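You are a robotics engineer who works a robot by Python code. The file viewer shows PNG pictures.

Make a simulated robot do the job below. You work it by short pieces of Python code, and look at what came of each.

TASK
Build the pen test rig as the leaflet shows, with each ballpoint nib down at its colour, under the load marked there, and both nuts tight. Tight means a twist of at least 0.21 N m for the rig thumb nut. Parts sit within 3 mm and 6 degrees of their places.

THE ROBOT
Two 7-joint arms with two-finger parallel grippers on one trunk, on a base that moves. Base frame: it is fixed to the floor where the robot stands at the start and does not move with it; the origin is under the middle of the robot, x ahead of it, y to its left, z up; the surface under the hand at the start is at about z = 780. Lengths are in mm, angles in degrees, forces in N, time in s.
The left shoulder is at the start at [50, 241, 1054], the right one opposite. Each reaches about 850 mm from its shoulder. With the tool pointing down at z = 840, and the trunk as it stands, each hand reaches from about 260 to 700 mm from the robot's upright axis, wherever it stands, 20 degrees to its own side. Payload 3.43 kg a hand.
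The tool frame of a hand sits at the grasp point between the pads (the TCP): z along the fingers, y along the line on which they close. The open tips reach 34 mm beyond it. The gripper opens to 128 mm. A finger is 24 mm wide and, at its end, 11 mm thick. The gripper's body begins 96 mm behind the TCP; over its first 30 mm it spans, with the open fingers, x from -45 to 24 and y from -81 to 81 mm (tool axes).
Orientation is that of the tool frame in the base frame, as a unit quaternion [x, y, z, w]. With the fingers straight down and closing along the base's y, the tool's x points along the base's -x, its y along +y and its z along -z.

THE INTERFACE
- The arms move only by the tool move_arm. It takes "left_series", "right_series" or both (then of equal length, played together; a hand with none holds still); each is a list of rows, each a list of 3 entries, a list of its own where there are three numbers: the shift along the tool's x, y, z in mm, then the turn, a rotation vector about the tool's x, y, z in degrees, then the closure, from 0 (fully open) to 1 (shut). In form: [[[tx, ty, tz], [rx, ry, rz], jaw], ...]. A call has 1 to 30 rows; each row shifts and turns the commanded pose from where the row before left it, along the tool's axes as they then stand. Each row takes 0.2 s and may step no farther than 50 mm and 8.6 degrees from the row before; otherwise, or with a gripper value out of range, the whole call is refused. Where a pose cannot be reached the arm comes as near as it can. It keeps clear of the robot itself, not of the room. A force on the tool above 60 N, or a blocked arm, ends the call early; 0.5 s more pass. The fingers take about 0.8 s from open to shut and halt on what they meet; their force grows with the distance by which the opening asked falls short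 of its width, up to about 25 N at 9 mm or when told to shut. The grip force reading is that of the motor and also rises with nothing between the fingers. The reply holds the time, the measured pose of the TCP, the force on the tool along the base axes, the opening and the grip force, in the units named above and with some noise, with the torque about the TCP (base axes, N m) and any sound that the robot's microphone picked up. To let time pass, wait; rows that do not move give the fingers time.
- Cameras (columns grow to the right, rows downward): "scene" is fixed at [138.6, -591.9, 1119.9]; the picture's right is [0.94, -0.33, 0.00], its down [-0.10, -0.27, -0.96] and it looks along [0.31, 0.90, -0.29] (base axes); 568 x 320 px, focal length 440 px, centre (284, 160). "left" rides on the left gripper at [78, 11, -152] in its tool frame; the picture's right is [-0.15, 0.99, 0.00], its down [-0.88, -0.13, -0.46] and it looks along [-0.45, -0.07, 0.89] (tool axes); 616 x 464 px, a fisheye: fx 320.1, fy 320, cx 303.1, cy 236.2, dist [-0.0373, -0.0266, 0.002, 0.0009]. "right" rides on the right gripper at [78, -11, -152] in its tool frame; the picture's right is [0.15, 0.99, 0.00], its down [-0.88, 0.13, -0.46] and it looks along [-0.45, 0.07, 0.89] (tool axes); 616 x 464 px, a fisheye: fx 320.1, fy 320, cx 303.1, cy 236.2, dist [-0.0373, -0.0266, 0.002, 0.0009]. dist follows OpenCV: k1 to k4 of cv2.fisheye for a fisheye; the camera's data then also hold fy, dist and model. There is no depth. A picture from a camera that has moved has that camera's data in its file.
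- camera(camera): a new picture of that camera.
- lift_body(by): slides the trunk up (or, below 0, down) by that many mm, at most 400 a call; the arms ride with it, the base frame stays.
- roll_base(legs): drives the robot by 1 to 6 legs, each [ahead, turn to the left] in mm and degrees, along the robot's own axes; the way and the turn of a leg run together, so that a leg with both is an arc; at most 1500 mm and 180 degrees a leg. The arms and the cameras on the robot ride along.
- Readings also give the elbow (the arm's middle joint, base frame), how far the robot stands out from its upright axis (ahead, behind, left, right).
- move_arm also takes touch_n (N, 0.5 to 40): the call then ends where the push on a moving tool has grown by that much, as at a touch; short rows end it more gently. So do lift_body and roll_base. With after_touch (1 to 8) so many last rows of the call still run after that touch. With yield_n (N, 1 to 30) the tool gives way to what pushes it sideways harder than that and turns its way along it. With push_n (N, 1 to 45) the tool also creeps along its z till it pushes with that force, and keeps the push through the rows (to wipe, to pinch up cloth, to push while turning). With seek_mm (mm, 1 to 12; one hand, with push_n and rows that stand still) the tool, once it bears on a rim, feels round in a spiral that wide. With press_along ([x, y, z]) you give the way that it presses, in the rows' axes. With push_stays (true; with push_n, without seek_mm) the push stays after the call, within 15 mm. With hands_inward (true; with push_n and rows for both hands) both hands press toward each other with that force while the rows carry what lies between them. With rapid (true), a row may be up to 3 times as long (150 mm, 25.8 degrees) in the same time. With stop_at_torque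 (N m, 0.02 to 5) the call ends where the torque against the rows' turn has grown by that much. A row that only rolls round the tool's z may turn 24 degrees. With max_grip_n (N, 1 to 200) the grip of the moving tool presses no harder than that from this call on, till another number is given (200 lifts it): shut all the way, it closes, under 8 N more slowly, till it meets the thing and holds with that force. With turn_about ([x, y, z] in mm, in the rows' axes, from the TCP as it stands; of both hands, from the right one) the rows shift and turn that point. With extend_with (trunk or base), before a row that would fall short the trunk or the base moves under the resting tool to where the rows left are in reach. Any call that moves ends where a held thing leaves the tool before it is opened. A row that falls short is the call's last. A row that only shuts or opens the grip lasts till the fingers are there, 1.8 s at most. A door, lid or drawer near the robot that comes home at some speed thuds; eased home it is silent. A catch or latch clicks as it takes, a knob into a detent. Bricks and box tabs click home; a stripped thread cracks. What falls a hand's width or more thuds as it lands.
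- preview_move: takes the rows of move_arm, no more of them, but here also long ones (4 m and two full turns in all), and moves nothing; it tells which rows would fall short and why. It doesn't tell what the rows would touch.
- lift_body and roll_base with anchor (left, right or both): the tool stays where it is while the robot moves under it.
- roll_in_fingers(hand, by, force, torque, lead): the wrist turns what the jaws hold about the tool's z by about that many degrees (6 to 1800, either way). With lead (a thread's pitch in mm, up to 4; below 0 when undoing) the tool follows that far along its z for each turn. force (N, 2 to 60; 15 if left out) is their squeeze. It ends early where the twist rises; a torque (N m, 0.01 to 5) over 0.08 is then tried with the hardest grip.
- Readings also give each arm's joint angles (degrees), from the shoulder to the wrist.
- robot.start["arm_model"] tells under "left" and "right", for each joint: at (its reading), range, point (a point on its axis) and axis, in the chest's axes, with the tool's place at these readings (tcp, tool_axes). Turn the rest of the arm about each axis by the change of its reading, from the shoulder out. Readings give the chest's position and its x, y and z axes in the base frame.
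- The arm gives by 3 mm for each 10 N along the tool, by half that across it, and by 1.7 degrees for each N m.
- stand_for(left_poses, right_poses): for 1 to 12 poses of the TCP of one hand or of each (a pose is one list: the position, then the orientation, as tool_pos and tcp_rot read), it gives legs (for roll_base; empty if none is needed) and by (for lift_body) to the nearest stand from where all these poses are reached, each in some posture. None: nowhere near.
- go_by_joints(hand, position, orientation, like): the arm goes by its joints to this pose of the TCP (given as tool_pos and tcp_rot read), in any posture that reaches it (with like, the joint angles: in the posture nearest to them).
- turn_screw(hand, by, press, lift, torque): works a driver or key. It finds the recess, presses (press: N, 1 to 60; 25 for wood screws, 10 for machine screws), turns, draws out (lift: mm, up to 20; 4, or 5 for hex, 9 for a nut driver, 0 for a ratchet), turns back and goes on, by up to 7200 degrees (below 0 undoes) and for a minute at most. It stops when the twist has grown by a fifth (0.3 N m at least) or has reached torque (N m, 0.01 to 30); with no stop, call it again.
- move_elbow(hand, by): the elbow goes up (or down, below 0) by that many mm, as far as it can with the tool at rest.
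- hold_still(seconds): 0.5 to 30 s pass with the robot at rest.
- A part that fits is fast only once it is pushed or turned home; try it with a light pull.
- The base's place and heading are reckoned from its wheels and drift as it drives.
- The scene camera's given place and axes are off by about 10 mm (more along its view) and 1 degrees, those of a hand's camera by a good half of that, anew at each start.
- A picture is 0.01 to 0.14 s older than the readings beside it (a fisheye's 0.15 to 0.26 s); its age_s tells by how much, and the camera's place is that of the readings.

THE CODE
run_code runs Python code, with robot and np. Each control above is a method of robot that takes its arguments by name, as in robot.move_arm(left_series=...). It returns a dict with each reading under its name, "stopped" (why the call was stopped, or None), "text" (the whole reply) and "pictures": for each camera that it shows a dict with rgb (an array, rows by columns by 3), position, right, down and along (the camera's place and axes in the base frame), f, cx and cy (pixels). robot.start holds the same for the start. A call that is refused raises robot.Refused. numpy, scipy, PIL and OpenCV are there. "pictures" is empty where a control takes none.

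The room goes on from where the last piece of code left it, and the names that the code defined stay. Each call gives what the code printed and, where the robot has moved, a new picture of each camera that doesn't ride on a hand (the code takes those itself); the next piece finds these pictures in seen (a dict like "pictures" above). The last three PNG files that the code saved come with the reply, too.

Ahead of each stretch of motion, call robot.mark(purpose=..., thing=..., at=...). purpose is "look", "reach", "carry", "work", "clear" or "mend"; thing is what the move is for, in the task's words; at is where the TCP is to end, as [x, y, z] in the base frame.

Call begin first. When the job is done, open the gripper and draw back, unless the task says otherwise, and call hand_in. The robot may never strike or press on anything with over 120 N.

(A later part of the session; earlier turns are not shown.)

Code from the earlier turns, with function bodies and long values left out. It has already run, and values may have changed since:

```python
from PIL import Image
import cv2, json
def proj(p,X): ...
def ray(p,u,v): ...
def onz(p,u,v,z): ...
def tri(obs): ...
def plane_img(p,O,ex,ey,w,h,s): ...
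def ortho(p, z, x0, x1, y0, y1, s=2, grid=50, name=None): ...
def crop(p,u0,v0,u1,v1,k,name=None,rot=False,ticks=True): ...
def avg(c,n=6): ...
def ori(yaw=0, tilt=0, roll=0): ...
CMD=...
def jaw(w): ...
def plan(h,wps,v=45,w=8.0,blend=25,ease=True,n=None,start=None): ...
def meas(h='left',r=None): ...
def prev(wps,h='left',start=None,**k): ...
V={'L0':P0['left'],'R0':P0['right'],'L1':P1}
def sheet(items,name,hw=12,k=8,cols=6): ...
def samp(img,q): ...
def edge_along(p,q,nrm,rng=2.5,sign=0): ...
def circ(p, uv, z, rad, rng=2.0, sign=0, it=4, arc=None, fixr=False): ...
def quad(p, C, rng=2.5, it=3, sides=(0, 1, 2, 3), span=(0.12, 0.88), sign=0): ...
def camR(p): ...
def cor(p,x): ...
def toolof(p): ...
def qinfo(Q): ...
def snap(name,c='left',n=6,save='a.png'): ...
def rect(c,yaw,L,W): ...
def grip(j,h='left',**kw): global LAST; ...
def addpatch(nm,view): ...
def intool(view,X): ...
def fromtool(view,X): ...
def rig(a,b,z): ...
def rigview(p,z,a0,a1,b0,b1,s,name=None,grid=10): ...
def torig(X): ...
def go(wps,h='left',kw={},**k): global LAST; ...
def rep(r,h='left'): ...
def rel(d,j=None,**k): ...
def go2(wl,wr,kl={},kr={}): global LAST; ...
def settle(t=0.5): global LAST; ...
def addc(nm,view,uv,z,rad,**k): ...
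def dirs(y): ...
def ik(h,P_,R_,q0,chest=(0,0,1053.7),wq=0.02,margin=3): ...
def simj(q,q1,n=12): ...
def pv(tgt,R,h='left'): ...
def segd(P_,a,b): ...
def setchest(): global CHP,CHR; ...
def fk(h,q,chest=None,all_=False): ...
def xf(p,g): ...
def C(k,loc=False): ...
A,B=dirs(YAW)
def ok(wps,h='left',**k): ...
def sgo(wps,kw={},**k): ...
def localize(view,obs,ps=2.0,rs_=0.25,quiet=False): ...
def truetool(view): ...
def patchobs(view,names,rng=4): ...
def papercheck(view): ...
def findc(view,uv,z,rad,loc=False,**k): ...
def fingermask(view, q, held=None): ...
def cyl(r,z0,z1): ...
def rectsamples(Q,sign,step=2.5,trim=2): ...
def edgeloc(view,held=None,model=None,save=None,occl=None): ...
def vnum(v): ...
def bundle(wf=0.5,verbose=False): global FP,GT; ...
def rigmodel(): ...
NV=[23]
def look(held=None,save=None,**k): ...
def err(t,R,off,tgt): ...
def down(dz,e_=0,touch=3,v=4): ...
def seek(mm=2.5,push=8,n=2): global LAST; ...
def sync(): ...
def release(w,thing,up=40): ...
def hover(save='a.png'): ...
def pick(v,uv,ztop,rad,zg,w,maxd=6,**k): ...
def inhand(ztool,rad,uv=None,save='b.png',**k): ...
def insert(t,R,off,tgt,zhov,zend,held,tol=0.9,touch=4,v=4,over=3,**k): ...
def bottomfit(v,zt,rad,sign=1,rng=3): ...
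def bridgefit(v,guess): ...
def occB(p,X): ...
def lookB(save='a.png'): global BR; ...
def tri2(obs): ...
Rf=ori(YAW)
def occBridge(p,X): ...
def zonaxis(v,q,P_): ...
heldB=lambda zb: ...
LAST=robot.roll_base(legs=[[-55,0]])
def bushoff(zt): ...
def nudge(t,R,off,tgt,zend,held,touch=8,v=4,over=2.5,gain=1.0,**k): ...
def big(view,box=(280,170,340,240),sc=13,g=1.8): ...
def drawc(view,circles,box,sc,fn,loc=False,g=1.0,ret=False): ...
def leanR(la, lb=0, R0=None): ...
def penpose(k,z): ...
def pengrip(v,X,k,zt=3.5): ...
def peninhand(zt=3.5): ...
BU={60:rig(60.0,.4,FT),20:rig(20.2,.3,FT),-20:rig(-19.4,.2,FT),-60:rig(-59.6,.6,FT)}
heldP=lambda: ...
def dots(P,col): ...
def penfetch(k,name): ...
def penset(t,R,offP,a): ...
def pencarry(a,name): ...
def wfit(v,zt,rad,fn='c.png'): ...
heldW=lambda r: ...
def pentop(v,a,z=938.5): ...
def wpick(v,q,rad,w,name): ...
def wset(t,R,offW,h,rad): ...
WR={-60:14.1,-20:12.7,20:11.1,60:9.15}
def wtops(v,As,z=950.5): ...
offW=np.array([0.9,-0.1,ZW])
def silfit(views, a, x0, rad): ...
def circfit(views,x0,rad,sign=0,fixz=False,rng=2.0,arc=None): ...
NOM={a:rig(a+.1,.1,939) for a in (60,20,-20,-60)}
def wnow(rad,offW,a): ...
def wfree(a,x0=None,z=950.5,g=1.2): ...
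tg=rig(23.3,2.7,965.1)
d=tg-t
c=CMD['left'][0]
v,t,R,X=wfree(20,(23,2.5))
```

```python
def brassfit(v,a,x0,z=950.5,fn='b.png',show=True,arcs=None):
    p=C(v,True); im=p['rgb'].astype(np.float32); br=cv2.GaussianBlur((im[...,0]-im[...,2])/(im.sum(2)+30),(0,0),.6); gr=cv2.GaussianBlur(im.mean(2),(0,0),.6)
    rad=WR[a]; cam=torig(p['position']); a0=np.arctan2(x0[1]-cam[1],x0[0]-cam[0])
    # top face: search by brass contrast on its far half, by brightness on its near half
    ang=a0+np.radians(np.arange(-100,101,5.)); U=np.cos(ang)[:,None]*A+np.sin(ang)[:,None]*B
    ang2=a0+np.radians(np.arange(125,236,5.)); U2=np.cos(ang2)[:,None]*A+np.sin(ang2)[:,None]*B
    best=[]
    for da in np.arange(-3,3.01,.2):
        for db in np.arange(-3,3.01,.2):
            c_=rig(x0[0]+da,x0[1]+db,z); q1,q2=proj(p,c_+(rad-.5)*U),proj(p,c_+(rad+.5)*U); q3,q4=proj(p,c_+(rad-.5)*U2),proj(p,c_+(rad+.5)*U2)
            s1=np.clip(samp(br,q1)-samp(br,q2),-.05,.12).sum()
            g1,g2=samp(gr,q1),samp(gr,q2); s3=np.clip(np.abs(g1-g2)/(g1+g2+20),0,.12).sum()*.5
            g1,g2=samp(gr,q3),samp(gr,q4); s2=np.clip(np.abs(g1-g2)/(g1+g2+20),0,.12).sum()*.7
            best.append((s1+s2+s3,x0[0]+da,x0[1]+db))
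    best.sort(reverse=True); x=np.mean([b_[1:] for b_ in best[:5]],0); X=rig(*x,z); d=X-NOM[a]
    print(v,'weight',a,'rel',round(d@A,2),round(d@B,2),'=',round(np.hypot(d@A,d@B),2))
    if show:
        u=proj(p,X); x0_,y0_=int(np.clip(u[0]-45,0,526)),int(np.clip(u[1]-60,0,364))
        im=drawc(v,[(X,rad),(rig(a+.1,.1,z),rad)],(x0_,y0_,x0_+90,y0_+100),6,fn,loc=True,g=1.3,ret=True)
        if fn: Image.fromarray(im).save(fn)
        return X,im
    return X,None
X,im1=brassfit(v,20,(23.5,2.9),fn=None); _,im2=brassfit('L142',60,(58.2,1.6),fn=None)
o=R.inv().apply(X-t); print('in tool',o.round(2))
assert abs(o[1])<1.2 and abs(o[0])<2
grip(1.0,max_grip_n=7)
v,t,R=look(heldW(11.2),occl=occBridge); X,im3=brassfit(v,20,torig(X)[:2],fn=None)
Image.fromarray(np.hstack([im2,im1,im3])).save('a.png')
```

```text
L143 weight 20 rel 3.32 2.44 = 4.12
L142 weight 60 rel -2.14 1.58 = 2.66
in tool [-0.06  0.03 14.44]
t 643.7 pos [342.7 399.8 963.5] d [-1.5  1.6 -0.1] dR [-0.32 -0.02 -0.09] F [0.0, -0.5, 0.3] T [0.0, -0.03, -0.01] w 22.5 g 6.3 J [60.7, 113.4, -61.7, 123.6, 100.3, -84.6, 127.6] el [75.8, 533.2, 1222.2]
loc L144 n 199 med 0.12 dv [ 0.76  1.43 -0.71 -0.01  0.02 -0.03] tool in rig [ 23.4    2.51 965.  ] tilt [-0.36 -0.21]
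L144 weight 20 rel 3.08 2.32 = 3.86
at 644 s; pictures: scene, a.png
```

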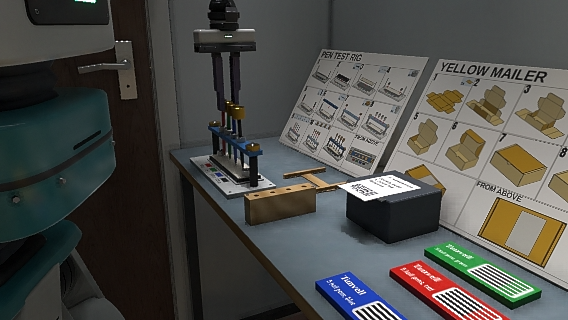

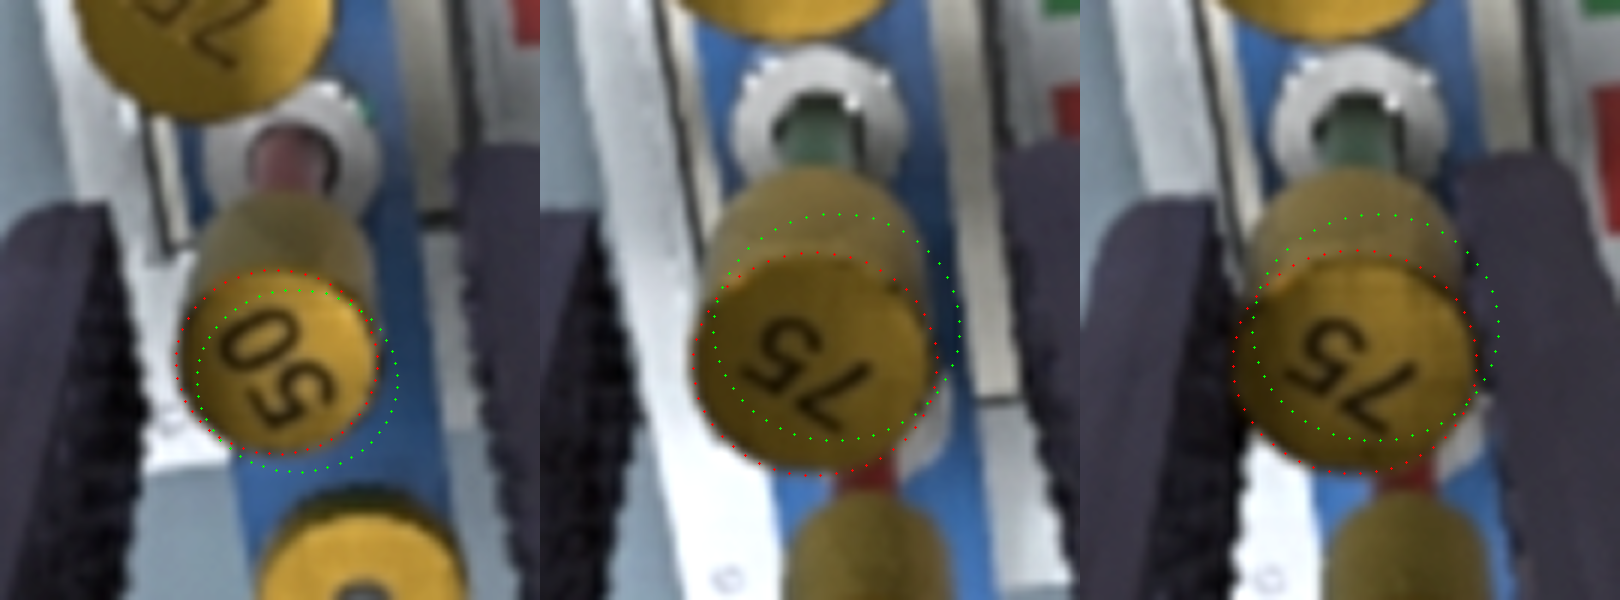

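```python
offW=np.array([0.1,0,38.0])
robot.mark(purpose="mend",thing="75 g weight",at=list(CMD['left'][0]-4.8*A-3.6*B))
rel(-4.7*A-3.6*B,n=4,ease=False)
v,t,R,d=wnow(11.2,offW,20)
X,im=brassfit(v,20,(20.1+d[0],.1+d[1]))
```

```text
t 645.2 pos [340.6 393.7 963.9] d [-0.6  0.6  0.3] dR [-0.25  0.07 -0.09] F [0.4, 0.4, 1.3] T [-0.01, 0.0, 0.01] w 22.5 g 6.3 J [60.7, 113.4, -61.4, 124.6, 100.2, -84.6, 128.7] el [75.8, 533.2, 1222.2]
loc L145 n 191 med 0.12 dv [ 0.36  1.79 -1.    0.02  0.07 -0.08] tool in rig [ 1.8950e+01 -6.0000e-01  9.6513e+02] tilt [-0.37 -0.13]
  weight rel -1.42 -0.76 z bottom 927.1 F [0.63, 0.71, 0.07]
L145 weight 20 rel -1.3 -0.6 = 1.43
at 646 s; pictures: scene, b.png
```

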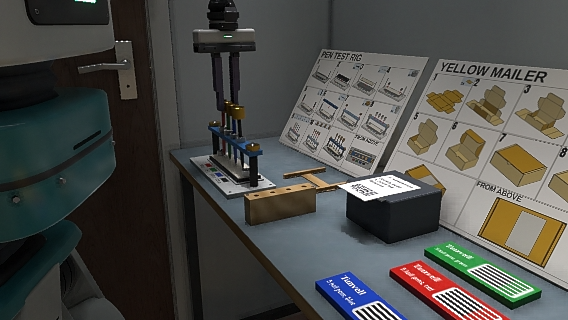

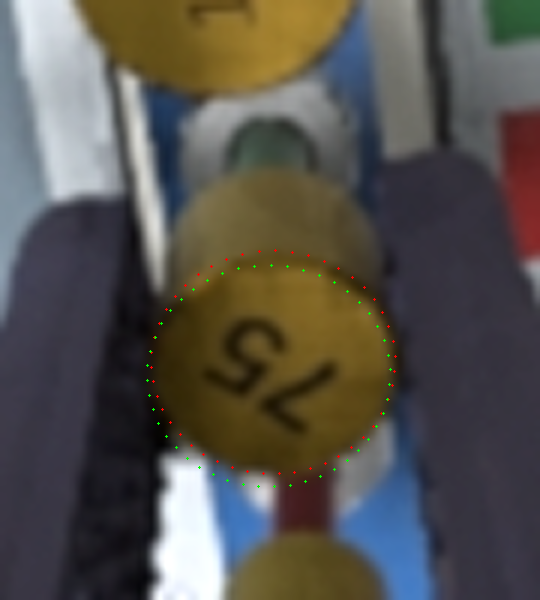

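```python
rel(-0.35*A-0.5*B,n=2,ease=False)
v,t,R,d=wnow(11.2,offW,20)
def wfree(a,x0):
    v='L%d'%NV[0]; NV[0]+=1; settle(1.0); snap(v,save=None); t,R=edgeloc(v,held=heldW(WR[a]+6),occl=occBridge)
    X,im=brassfit(v,a,x0); return v,t,R,X
if 1.7<np.linalg.norm(d)<2.9:
    release(38,"75 g weight",0)
    v,t,R,X=wfree(20,(20.1+d[0]*.3,d[1]*.3))
```

```text
t 646.5 pos [340.6 392.9 964. ] d [-0.1  0.3  0.4] dR [-0.25  0.07 -0.09] F [1.3, 0.4, -0.8] T [0.0, -0.02, 0.0] w 22.5 g 6.3 J [60.6, 113.4, -61.3, 125.0, 100.2, -84.7, 129.0] el [75.8, 533.2, 1222.2]
loc L146 n 187 med 0.12 dv [ 1.69  1.86 -0.08  0.03  0.05 -0.01] tool in rig [ 17.32  -1.36 964.98] tilt [-0.41 -0.2 ]
  weight rel -3.07 -1.55 z bottom 927.0 F [-0.05, 0.03, -0.2]
at 647 s; pictures: scene
```

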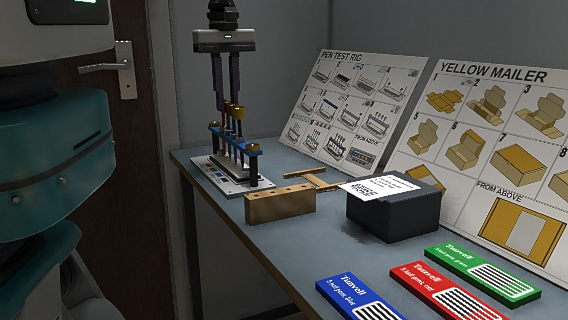

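```python
c=CMD['left'][0]; mv=2.1*A+1.1*B
go([(c+[0,0,2.5]+mv*.5,None),(c+[0,0,2.5]+mv,None)],n=3,blend=0,ease=False)
go([(c+mv-[0,0,.5],None)],n=2,ease=False)
v,t,R,d=wnow(11.2,offW,20)
```

```text
t 647.9 pos [341.  396.1 966.3] d [-0.6  1.2  0.2] dR [-0.32 -0.02 -0.09] F [0.2, -0.4, -1.3] T [0.0, -0.03, -0.02] w 22.5 g 6.4 J [60.7, 113.5, -61.1, 124.4, 100.5, -84.9, 128.4] el [72.8, 535.2, 1225.6]
t 648.6 pos [341.7 395.6 964. ] d [0.1 0.7 0.9] dR [-0.32 -0.02 -0.09] F [0.0, -0.2, 1.2] T [-0.01, 0.02, 0.03] w 22.5 g 6.3 J [60.6, 113.5, -61.4, 124.5, 100.3, -84.5, 128.4] el [72.8, 535.2, 1225.6]
loc L147 n 194 med 0.13 dv [ 2.32  1.67  0.17 -0.03  0.05  0.05] tool in rig [ 1.9420e+01 -3.0000e-02  9.6531e+02] tilt [-0.3  -0.18]
  weight rel -0.91 -0.22 z bottom 927.3 F [0.35, 0.51, 1.87]
at 649 s; pictures: scene
```

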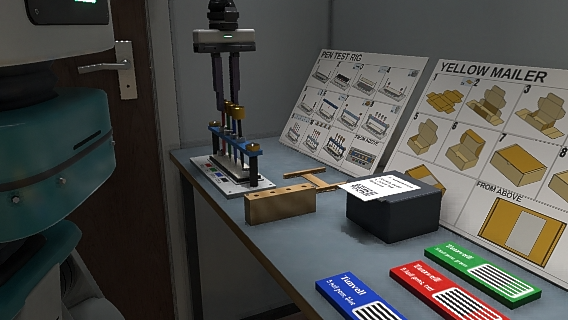

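```python
release(38,"75 g weight",0)
v,t,R,X=wfree(20,(19.1,-0.3))
X2,im=brassfit(v,-20,(-19.7,-1),fn='c.png')
```

```text
t 649.9 pos [340.8 396.4 962.6] d [-0.8  1.5 -0.5] dR [-0.25  0.07 -0.09] F [-0.7, -0.5, -0.5] T [-0.03, -0.03, -0.02] w 37.5 g 0.1 J [60.5, 113.5, -61.6, 124.5, 100.2, -84.4, 128.5] el [72.8, 535.2, 1225.6]
loc L148 n 186 med 0.12 dv [ 0.63  0.38 -0.02  0.01  0.07  0.01] tool in rig [ 1.9420e+01 -2.3000e-01  9.6402e+02] tilt [-0.29 -0.16]
L148 weight 20 rel -2.16 -1.48 = 2.62
L148 weight -20 rel 0.04 -1.1 = 1.1
at 651 s; pictures: scene, b.png, c.png
```

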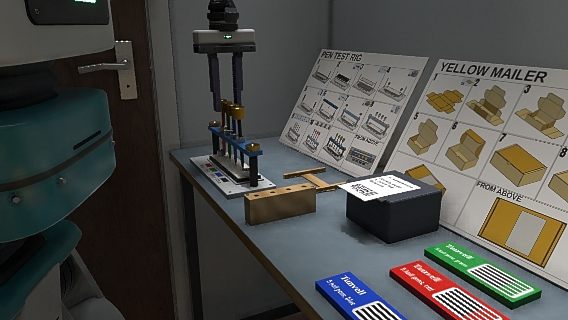

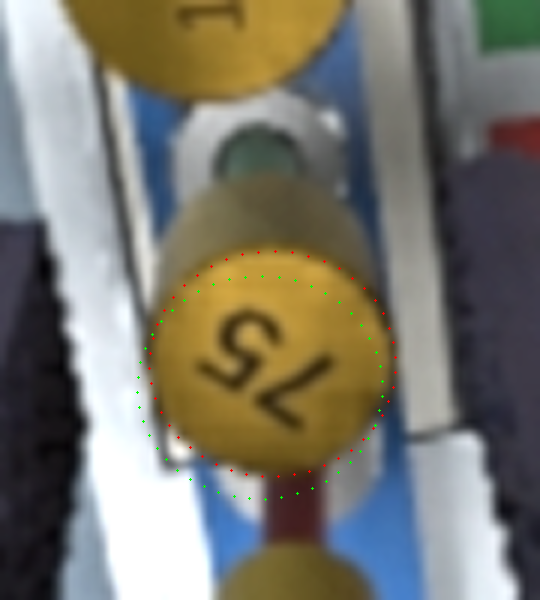

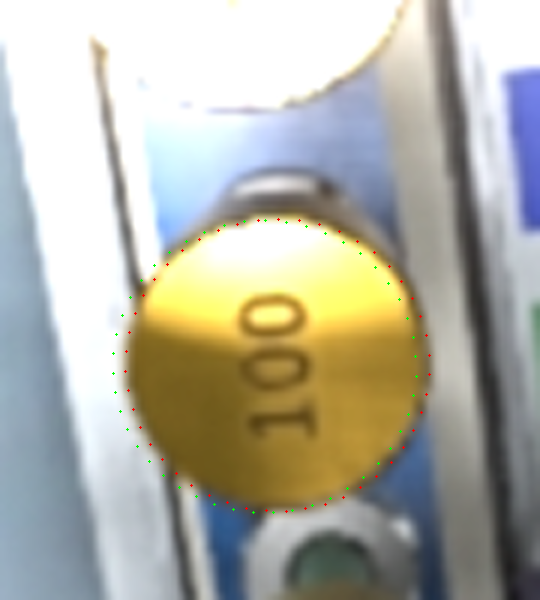

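```python
X,_=brassfit(v,-60,(-56.2,-3.1),fn='c.png')
tg=rig(-56.2,-3.1,965.0); d=tg-t; d[2]=0.5; c=CMD['left'][0]
robot.mark(purpose="mend",thing="125 g weight",at=list(c+d))
go([(c-10*A-0.6*B,None,jaw(47)),(c+d*.85,None,jaw(47)),(c+d,None,jaw(44))],v=16,blend=4,kw=dict(max_grip_n=7))
v,t,R,X=wfree(-60,(-56.2,-3.1)); o=R.inv().apply(X-t); print('in tool',o.round(2))
```

```text
L148 weight -60 rel 3.78 -2.96 = 4.8
t 652.9 pos [347.1 320.7 966.1] d [-1.1  1.2  2.5] dR [-0. -0. -0.] F [-0.8, 0.2, 0.0] T [0.01, 0.01, 0.01] w 44.5 g 0.1 J [58.6, 101.1, -53.8, 130.2, 97.8, -90.4, 146.1] el [136.2, 535.0, 1197.4]
loc L149 n 119 med 0.16 dv [ 1.29  1.95 -0.58 -0.01  0.08 -0.03] tool in rig [-56.23  -2.69 965.74] tilt [-0.14 -0.16]
L149 weight -60 rel 3.54 -3.32 = 4.85
in tool [ 0.1   0.49 15.24]
at 654 s; pictures: scene, c.png, b.png
```

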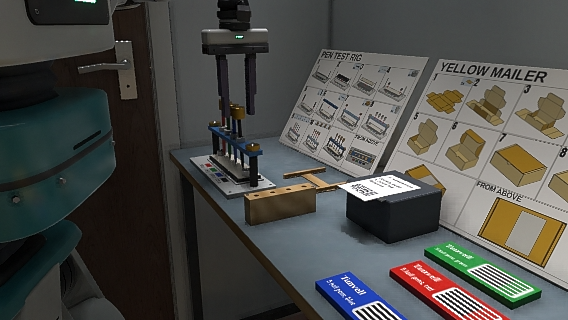

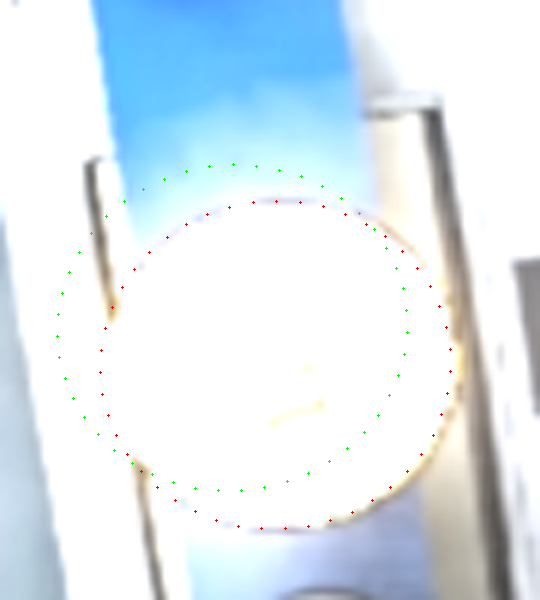

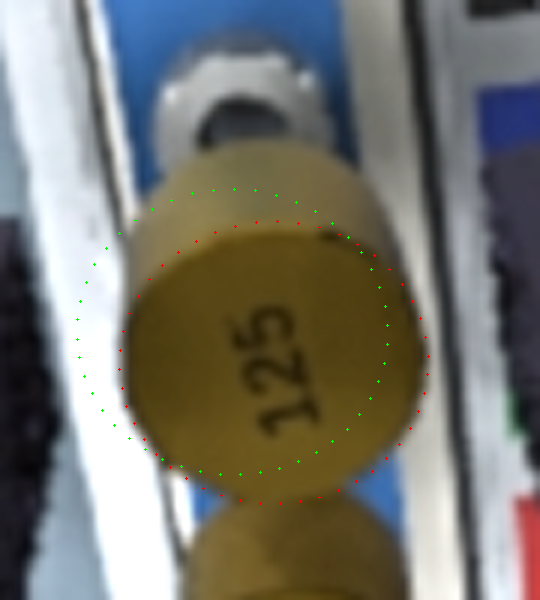

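```python
grip(1.0,max_grip_n=7)
offW=np.array([0.0,0,39.0])
robot.mark(purpose="mend",thing="125 g weight",at=list(CMD['left'][0]-5.2*A+4.3*B))
rel(-5.2*A+4.2*B-[0,0,0.3],n=4,ease=False)
v,t,R,d=wnow(14.2,offW,-60)
X,im=brassfit(v,-60,(-59.9+d[0],.1+d[1]))
```

```text
t 655.7 pos [347.3 320.6 966. ] d [-0.9  1.1  2.4] dR [-0. -0. -0.] F [-0.5, 0.1, 0.1] T [0.0, 0.03, 0.01] w 28.3 g 5.1 J [58.6, 101.1, -53.8, 130.1, 97.8, -90.3, 146.1] el [136.7, 530.9, 1197.4]
t 656.8 pos [351.9 315.7 965.1] d [-1.1  0.8  1.8] dR [ 0.09 -0.08 -0.  ] F [-0.1, 1.7, 2.1] T [0.01, 0.01, 0.01] w 28.3 g 5.5 J [58.5, 99.4, -53.2, 129.6, 97.3, -91.2, 147.0] el [139.8, 530.0, 1193.1]
loc L150 n 115 med 0.16 dv [ 1.42  1.69 -0.2   0.07  0.09 -0.04] tool in rig [-60.84   1.03 965.81] tilt [-0.06 -0.11]
  weight rel -0.97 0.88 z bottom 926.8 F [-0.22, 0.96, 2.85]
L150 weight -60 rel -1.05 0.72 = 1.27
at 657 s; pictures: scene, b.png
```

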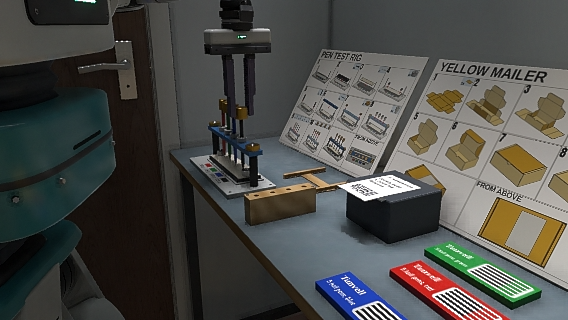

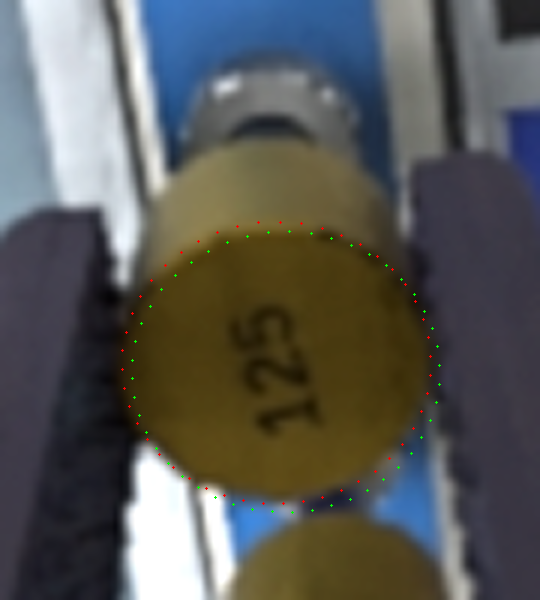

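```python
rel(-0.5*A+0.7*B+[0,0,1.6],n=2,ease=False)
v,t,R,d=wnow(14.2,offW,-60)
```

```text
t 657.7 pos [351.6 315.4 964.9] d [-2.2  1.  -0. ] dR [ 0.16  0.01 -0.  ] F [-0.3, 0.9, -0.4] T [-0.04, 0.06, 0.0] w 28.3 g 5.9 J [58.5, 99.2, -53.1, 129.3, 97.3, -91.5, 146.9] el [143.6, 531.5, 1193.8]
loc L151 n 114 med 0.16 dv [ 0.57  2.15 -0.58  0.03  0.05 -0.05] tool in rig [-60.97   1.62 965.92] tilt [-0.08 -0.11]
  weight rel -1.11 1.47 z bottom 926.9 F [-0.74, 0.92, -0.1]
at 658 s; pictures: scene
```

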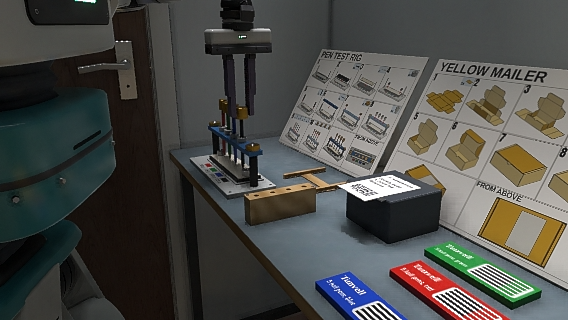

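```python
rel(-0.3*A+[0,0,2.2],n=2,ease=False)
v,t,R,d=wnow(14.2,offW,-60)
```

```text
t 658.9 pos [353.2 313.4 966.9] d [-0.6 -0.7 -0.2] dR [-0. -0. -0.] F [-0.4, 0.7, -1.5] T [-0.01, 0.0, 0.04] w 28.3 g 5.5 J [58.7, 98.8, -52.6, 129.2, 97.6, -92.1, 147.2] el [146.7, 532.3, 1190.8]
loc L152 n 115 med 0.17 dv [ 0.14  1.04 -0.21  0.03  0.04 -0.14] tool in rig [-62.56   2.23 968.64] tilt [-0.11 -0.07]
  weight rel -2.71 2.1 z bottom 929.6 F [0.26, 0.19, -1.41]
at 659 s; pictures: scene
```

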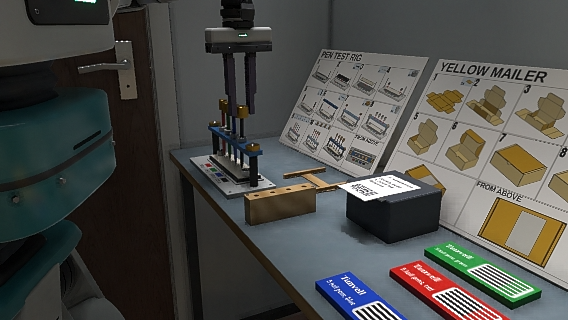

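```python
c=CMD['left'][0]; mv=2.7*A-2.1*B
go([(c+mv,None)],n=3,ease=False)
go([(c+mv-[0,0,3.0],None)],n=2,ease=False)
v,t,R,d=wnow(14.2,offW,-60)
if np.linalg.norm(d)<1.8 and LAST['left_mean force'][2]>-0.8:
    release(44,"125 g weight",0)
    v,t,R,X=wfree(-60,(-60.5,0.7))
```

```text
t 660.3 pos [350.9 317.1 967.5] d [-0.5  0.5  0.4] dR [-0. -0. -0.] F [0.4, -1.3, -1.1] T [-0.01, -0.02, 0.01] w 28.3 g 5.4 J [58.6, 100.0, -53.0, 129.6, 97.8, -91.3, 146.6] el [141.1, 533.0, 1191.8]
t 661.0 pos [352.2 316.8 965.1] d [0.8 0.2 1. ] dR [-0. -0. -0.] F [-0.4, 0.5, -0.1] T [0.02, -0.01, -0.02] w 28.3 g 5.5 J [58.4, 100.0, -53.2, 129.7, 97.5, -90.9, 146.6] el [141.1, 533.0, 1191.8]
loc L153 n 119 med 0.13 dv [ 1.3  -0.07 -0.53  0.08  0.05  0.  ] tool in rig [-5.9640e+01  3.0000e-02  9.6584e+02] tilt [-0.1  -0.12]
  weight rel 0.22 -0.12 z bottom 926.8 F [-0.05, -0.26, -0.84]
at 662 s; pictures: scene
```

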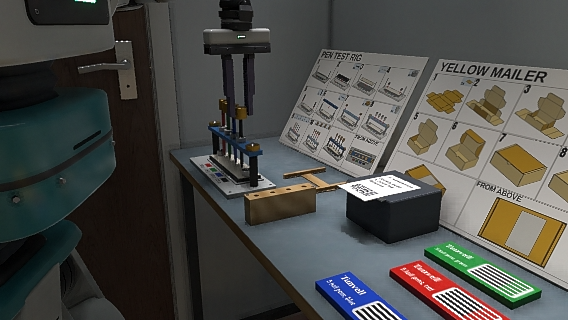

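```python
release(44,"125 g weight",0)
v,t,R,X=wfree(-60,(-60.5,0.7))
```

```text
t 662.3 pos [352.1 316.7 965. ] d [0.7 0.1 0.9] dR [-0. -0. -0.] F [-0.5, 0.1, 0.9] T [0.02, 0.0, 0.0] w 43.5 g 0.0 J [58.4, 99.9, -53.2, 129.7, 97.5, -90.9, 146.7] el [141.1, 533.0, 1191.8]
loc L154 n 119 med 0.14 dv [ 1.25 -0.13 -0.51  0.07  0.07 -0.01] tool in rig [-5.9660e+01  4.0000e-02  9.6581e+02] tilt [-0.09 -0.13]
L154 weight -60 rel -3.52 0.84 = 3.62
at 663 s; pictures: scene, b.png
```

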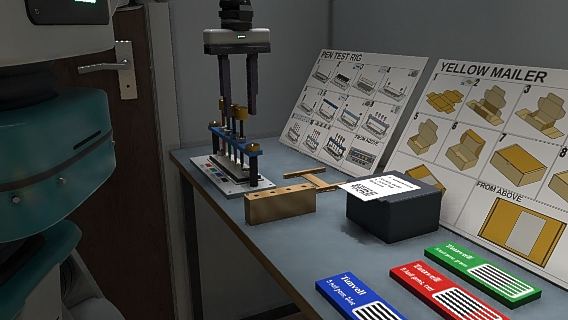

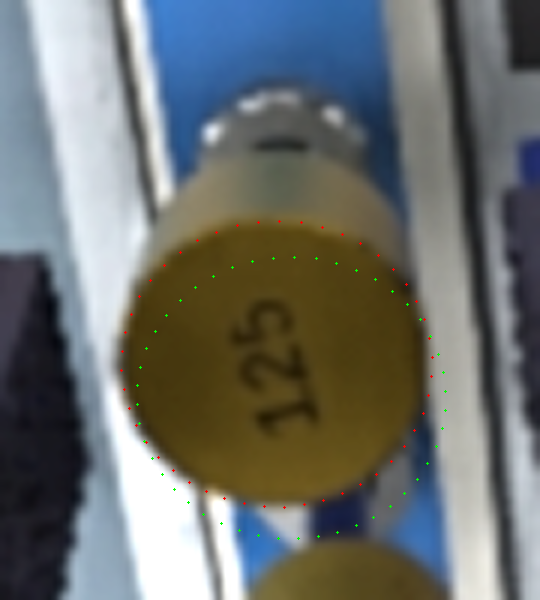

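```python
robot.mark(purpose="mend",thing="125 g weight",at=list(CMD['left'][0]+5.5*A))
grip(1.0,max_grip_n=7)
v,t,R=look(heldW(14.2),occl=occBridge); X,_=brassfit(v,-60,(-63.3,0.2),fn='c.png'); o=R.inv().apply(X-t); print(o.round(2))
offW=np.array([o[0],0,39.0]); d=X-NOM[-60]; mv=(1.9-d@A)*A+(-0.5-d@B)*B; print(mv)
c=CMD['left'][0]
go([(c+[0,0,2.6]+mv*.25,None),(c+[0,0,2.6]+mv,None)],n=5,blend=0,ease=False)
v,t,R,d=wnow(14.2,offW,-60)
```

```text
t 664.9 pos [352.1 316.7 965.1] d [0.7 0.1 1. ] dR [-0. -0. -0.] F [-0.4, 0.8, -0.8] T [0.0, -0.02, 0.0] w 28.6 g 7.6 J [58.4, 99.9, -53.2, 129.7, 97.5, -90.9, 146.7] el [141.1, 533.0, 1191.8]
loc L155 n 118 med 0.13 dv [ 1.31 -0.13 -0.5   0.07  0.06 -0.01] tool in rig [-5.966e+01  1.000e-02  9.658e+02] tilt [-0.09 -0.13]
L155 weight -60 rel -3.76 -0.18 = 3.76
[ 3.98  0.06 15.3 ]
[-1.02880888  5.57490379  0.        ]
t 666.7 pos [349.9 321.7 966.7] d [-0.5 -0.4 -0. ] dR [-0. -0. -0.] F [0.5, 0.9, -0.5] T [-0.01, 0.01, 0.02] w 28.6 g 7.3 J [58.5, 101.3, -53.3, 129.5, 98.1, -90.6, 145.3] el [133.3, 533.5, 1198.9]
loc L156 n 123 med 0.15 dv [ 1.61  1.4   0.24  0.14  0.08 -0.05] tool in rig [-5.3510e+01 -6.3000e-01  9.6789e+02] tilt [-0.12 -0.15]
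  weight rel 2.35 -0.79 z bottom 928.9 F [-0.05, -0.06, -1.28]
at 667 s; pictures: scene, c.png
```

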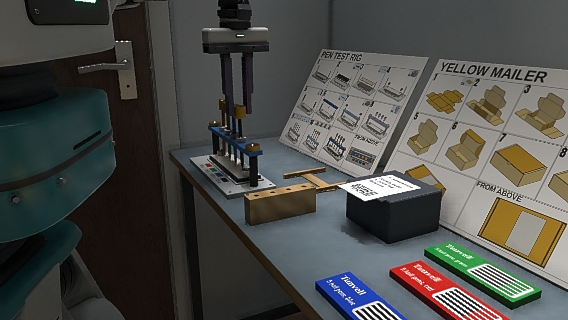

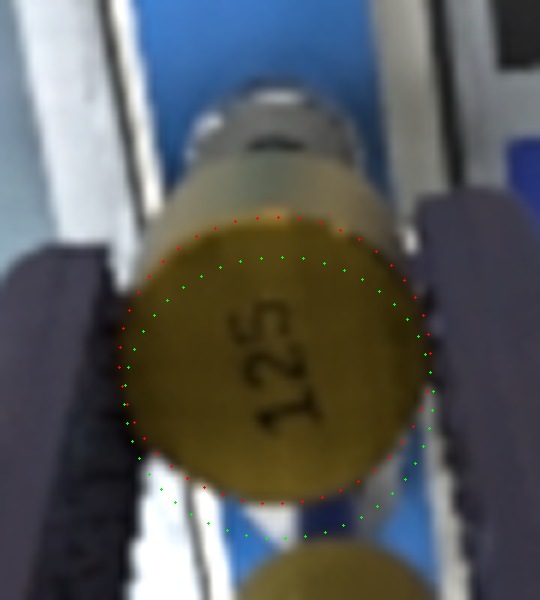

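```python
c=CMD['left'][0]; mv=-0.9*A+0.3*B
go([(c+mv-[0,0,2.6],None)],n=3,ease=False)
v,t,R,d=wnow(14.2,offW,-60)
if np.linalg.norm(d)<2.8 and (t+R.apply(offW))[2]<927.6:
    release(44,"125 g weight",0)
    v,t,R,X=wfree(-60,(-58.5,-0.3))
```

```text
t 668.0 pos [350.9 321.5 964.9] d [0.1 0.2 0.8] dR [-0. -0. -0.] F [0.4, -0.1, 0.4] T [0.01, 0.02, 0.02] w 28.6 g 7.2 J [58.3, 100.9, -53.5, 129.5, 97.7, -90.4, 145.6] el [135.6, 530.8, 1197.9]
loc L157 n 118 med 0.15 dv [ 1.32  1.17 -1.68 -0.04  0.05 -0.02] tool in rig [-5.506e+01 -1.900e-01  9.661e+02] tilt [-0.13 -0.06]
  weight rel 0.8 -0.31 z bottom 927.1 F [-0.6, 0.15, 1.12]
t 669.4 pos [350.4 321.6 964. ] d [-0.4  0.3 -0.1] dR [-0. -0. -0.] F [0.5, 0.6, 0.3] T [0.01, 0.02, 0.02] w 44.2 g 0.1 J [58.2, 101.0, -53.6, 129.5, 97.7, -90.2, 145.6] el [135.6, 530.8, 1197.9]
loc L158 n 119 med 0.13 dv [ 0.41  1.42 -1.03 -0.    0.05 -0.03] tool in rig [-5.5130e+01 -8.0000e-02  9.6506e+02] tilt [-0.1  -0.13]
L158 weight -60 rel 2.6 -1.0 = 2.79
at 670 s; pictures: scene, b.png
```

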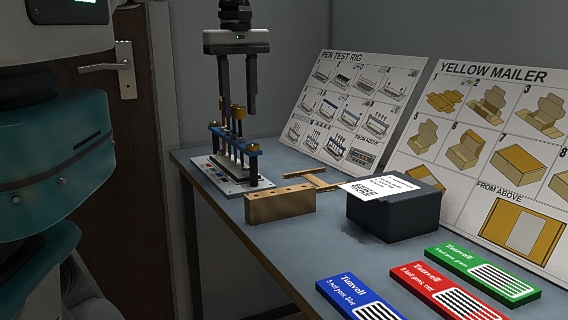

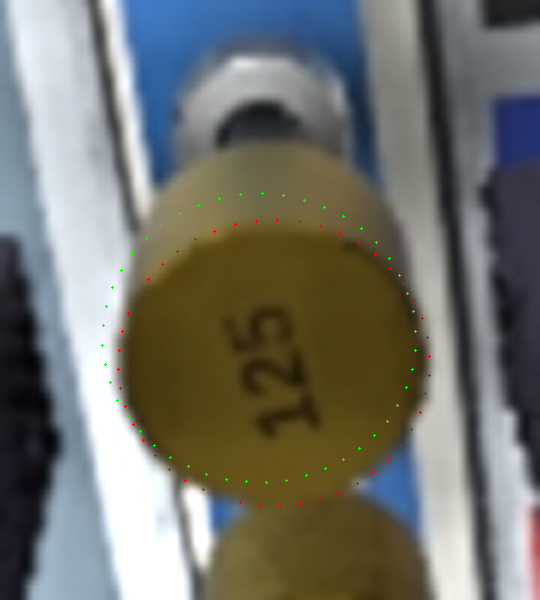

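```python
c=CMD['left'][0]; fin=rig(55,-45,1065)
robot.mark(purpose="clear",thing="pen test rig",at=list(fin))
sgo([(c+[0,0,50],None,None),(fin,Rf,jaw(90))],v=26,blend=20,kw=dict(max_grip_n=200))
v=hover(); t,R=edgeloc(v,held=None,occl=occBridge)
ims=[]
for a,x0 in ((-60,(-57.3,-.9)),(-20,(-19.7,-1)),(20,(18,-1.4)),(60,(58,1.7))):
    X,im=brassfit(v,a,x0,fn=None); ims.append(im[120:520,90:450])
Image.fromarray(np.hstack(ims)).save('b.png')
snap('S28','scene',n=24,save=None); crop(V['S28'],175,80,295,210,7,'c.png')
```

```text
t 672.6 pos [ 291.1  427.2 1066.4] d [0.4 1.  1.4] dR [-0.24 -0.1  -0.  ] F [-0.3, -0.2, 0.2] T [0.0, 0.03, 0.01] w 90.3 g 0.0 J [66.2, 124.9, -48.4, 122.8, 113.5, -100.1, 120.0] el [13.4, 529.1, 1240.8]
L159 [ 291.4  427.6 1065. ]
loc L159 n 236 med 0.17 dv [ 1.84  1.33 -1.42  0.02  0.06 -0.04] tool in rig [  57.1   -46.13 1066.8 ] tilt [-0.21 -0.21]
L159 weight -60 rel 3.28 -1.16 = 3.48
L159 weight -20 rel -0.36 -0.62 = 0.72
L159 weight 20 rel -2.66 -0.9 = 2.81
L159 weight 60 rel -2.74 1.28 = 3.02
at 673 s; pictures: scene, a.png, b.png, c.png
```

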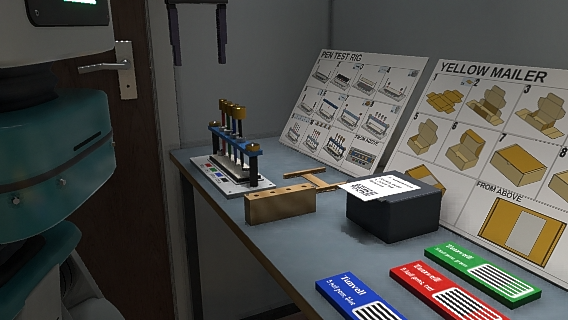

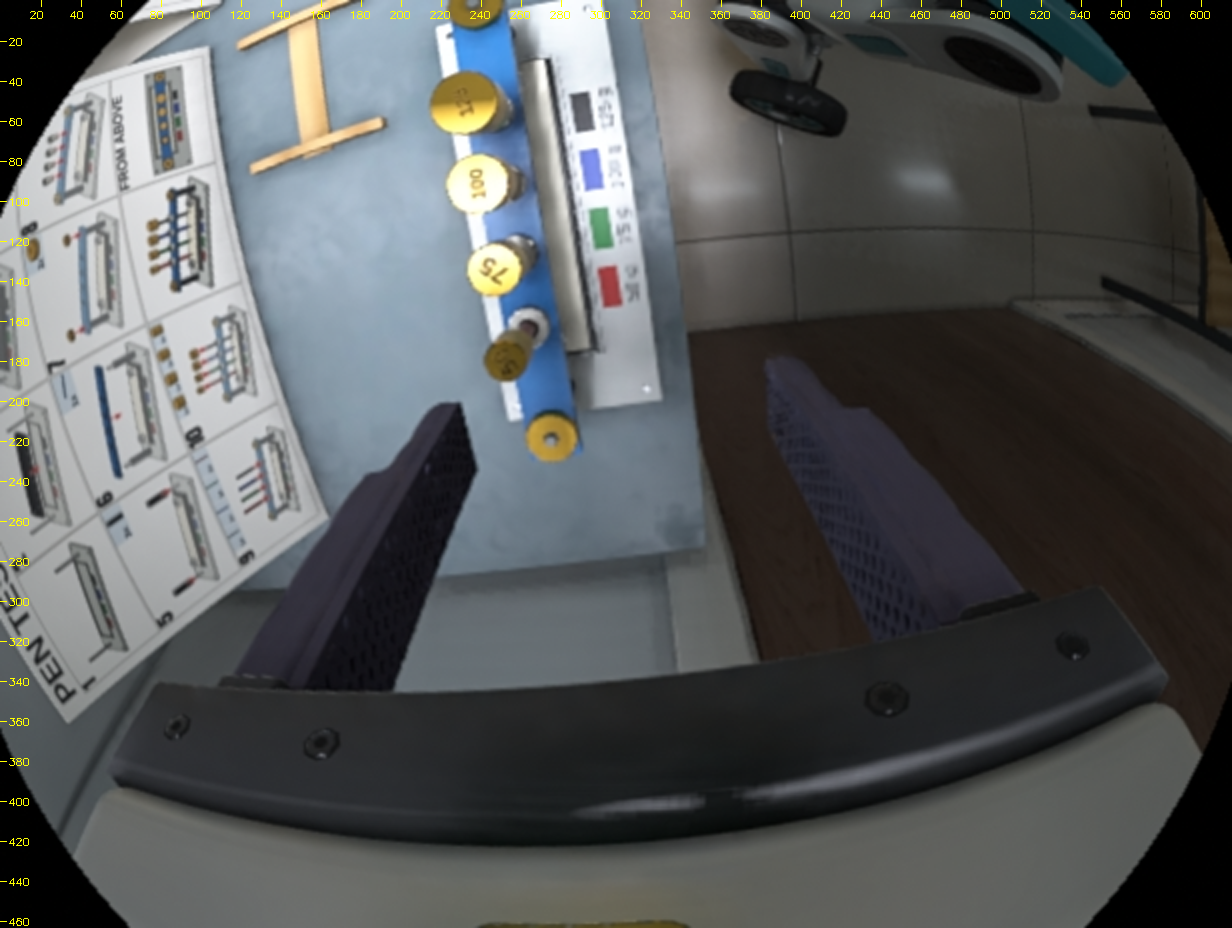

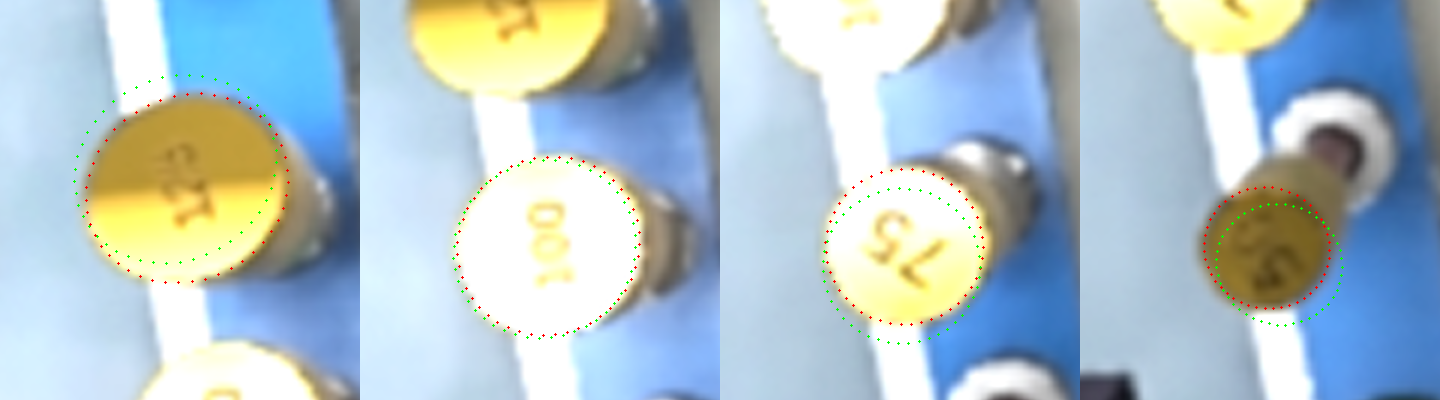

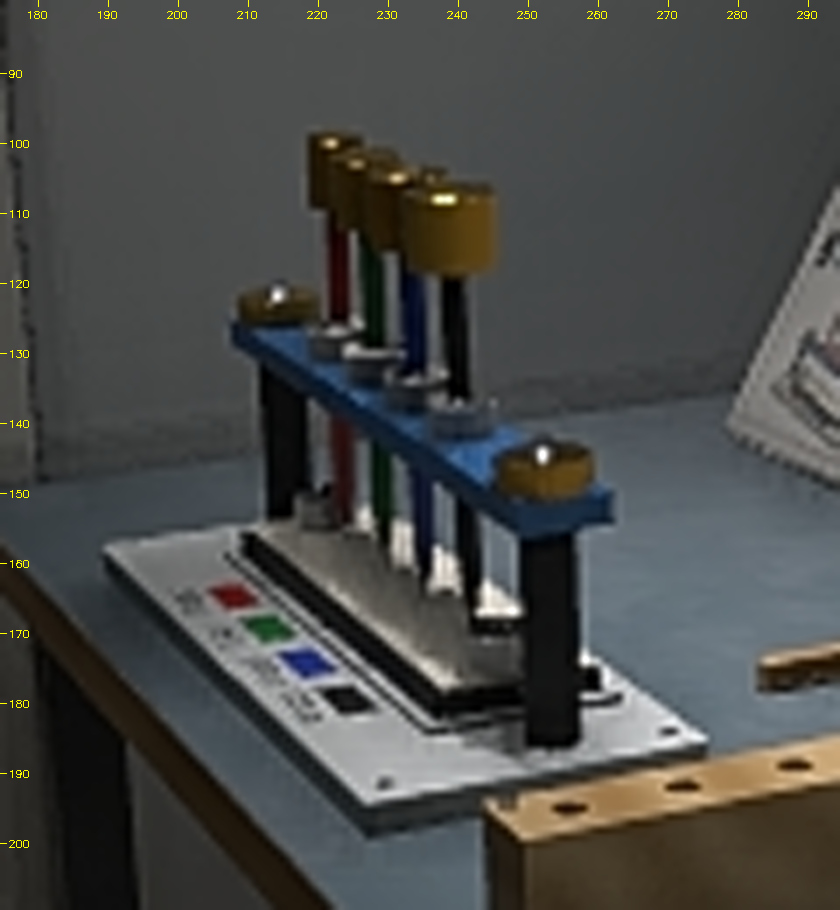

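```python
settle(6.0); v2='L%d'%NV[0]; NV[0]+=1; snap(v2,n=24,save=None); t,R=edgeloc(v2,held=None,occl=occBridge)
circfit([v2],[125,0.2,882.7],14.1,fixz=True)
for a,x0 in ((-60,(-56.8,-1)),(-20,(-20,-.7)),(20,(17.6,-1)),(60,(57.6,1.5))):
    for k in ('L159',v2):
        x=circfit([k],[x0[0],x0[1],950.3],WR[a],fixz=True,rng=1.25); print('   rel',round(x[0]-a-.1,2),round(x[1]-.1,2))
im=lambda k: big(k,(205,25,285,200),6,0.9)
Image.fromarray(np.hstack([im('L159'),im(v2)])).save('a.png')
for k in ('L158',): circfit([k],[-57.3,-.9,950.3],14.1,fixz=True,rng=1.25); circfit([k],[-125,0,882.7],14.1,fixz=True)
```

```text
loc L160 n 237 med 0.15 dv [ 1.87  1.37 -1.28  0.04  0.07 -0.04] tool in rig [  57.14  -46.16 1066.65] tilt [-0.24 -0.22]
['L160'] [ 1.2489e+02 -2.0000e-01  8.8270e+02  1.4080e+01] 0.08
['L159'] [-5.701e+01 -8.600e-01  9.503e+02  1.407e+01] 0.15
   rel 2.89 -0.96
['L160'] [-5.692e+01 -8.500e-01  9.503e+02  1.402e+01] 0.13
   rel 2.98 -0.95
['L159'] [-2.011e+01 -7.400e-01  9.503e+02  1.259e+01] 0.14
   rel -0.21 -0.84
['L160'] [-2.004e+01 -7.600e-01  9.503e+02  1.253e+01] 0.14
   rel -0.14 -0.86
['L159'] [ 17.42  -1.03 950.3   11.03] 0.12
   rel -2.68 -1.13
['L160'] [ 17.59  -1.03 950.3   11.03] 0.12
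   rel -2.51 -1.13
['L159'] [ 57.47   1.73 950.3    9.45] 0.15
   rel -2.63 1.63
['L160'] [ 57.54   1.74 950.3    9.47] 0.13
   rel -2.56 1.64
['L158'] [-5.717e+01 -7.900e-01  9.503e+02  1.415e+01] 0.18
['L158'] [-1.2489e+02 -1.2000e-01  8.8270e+02  1.4180e+01] 0.16
at 679 s; pictures: scene, a.png
```

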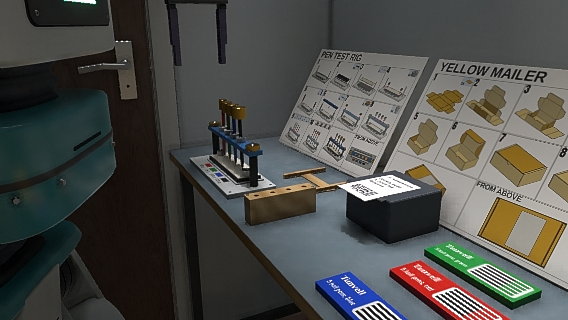

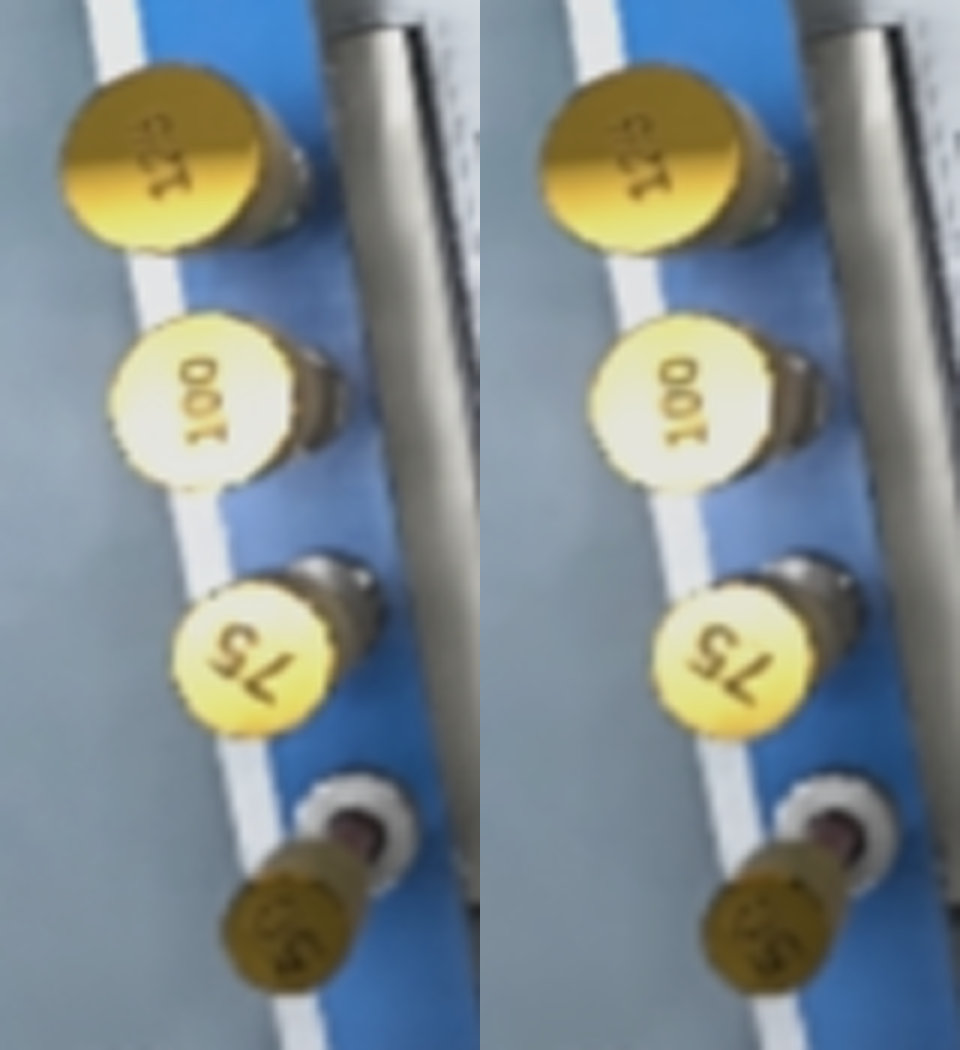

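```python
p0=robot.start['pictures']['scene']['rgb']; p1=avg('scene',12)['rgb']
box=(150,40,568,320)
f=lambda im: cv2.resize(np.clip(im[box[1]:box[3],box[0]:box[2]].astype(float)*1.2,0,255).astype(np.uint8),None,fx=2.4,fy=2.4,interpolation=cv2.INTER_CUBIC)
Image.fromarray(np.vstack([f(p0),f(p1)])).save('a.png')
rep(LAST)
```

```text
t 679.1 pos [ 291.2  427.2 1066. ] d [0.5 1.  1. ] dR [-0.17  0.15 -0.  ] F [-0.4, -0.7, -0.3] T [0.0, 0.0, -0.02] w 90.3 g 0.1 J [66.2, 124.8, -48.4, 122.8, 113.5, -100.2, 120.1] el [13.4, 529.1, 1240.8]
at 679 s; pictures: a.png
```

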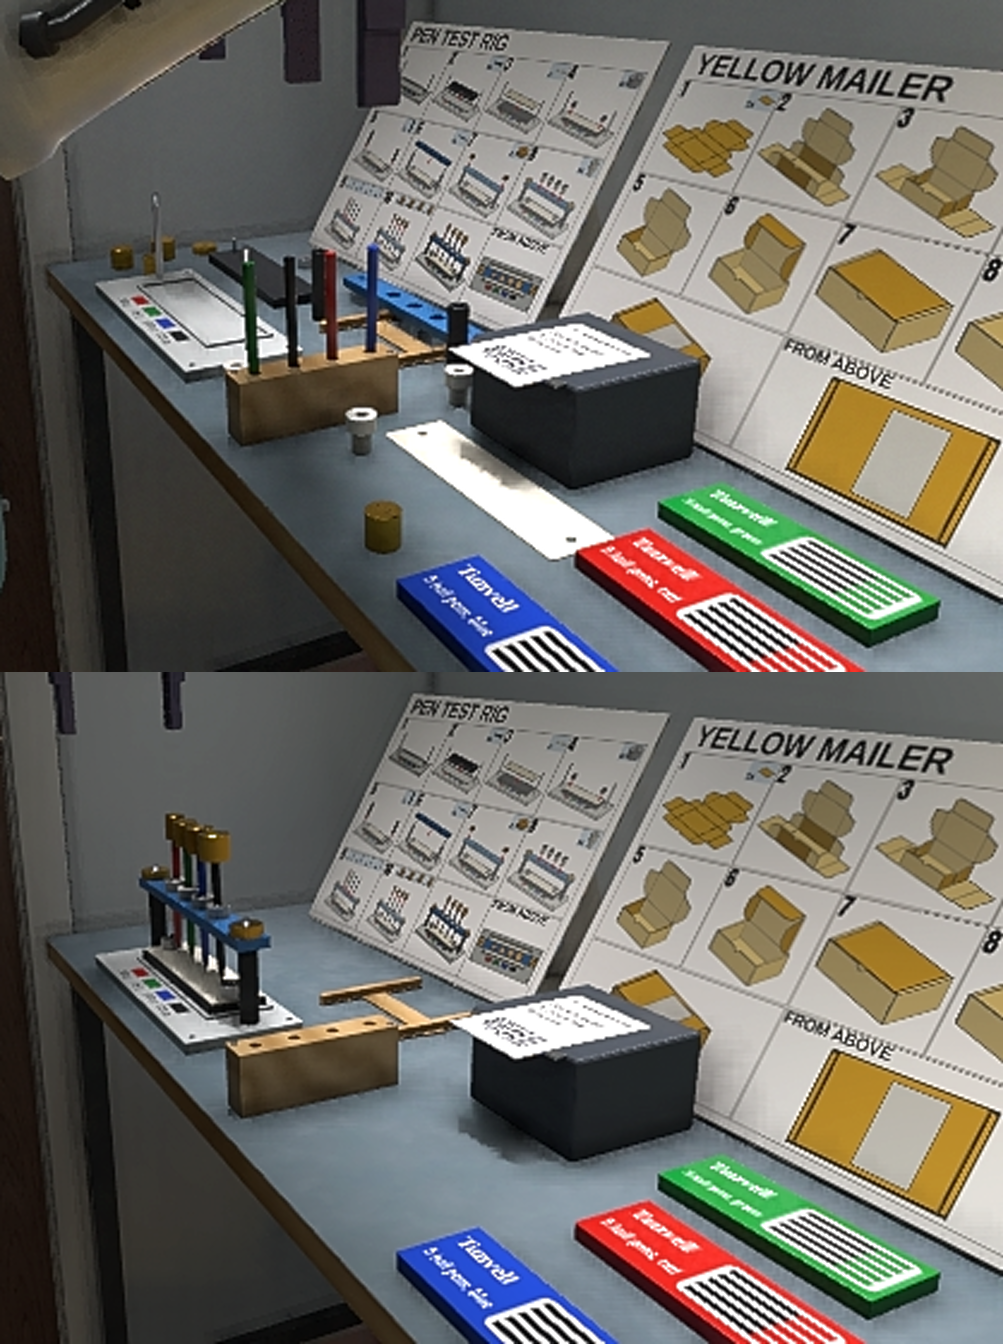

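Request:
hand_in()

```text
Handed in.
```

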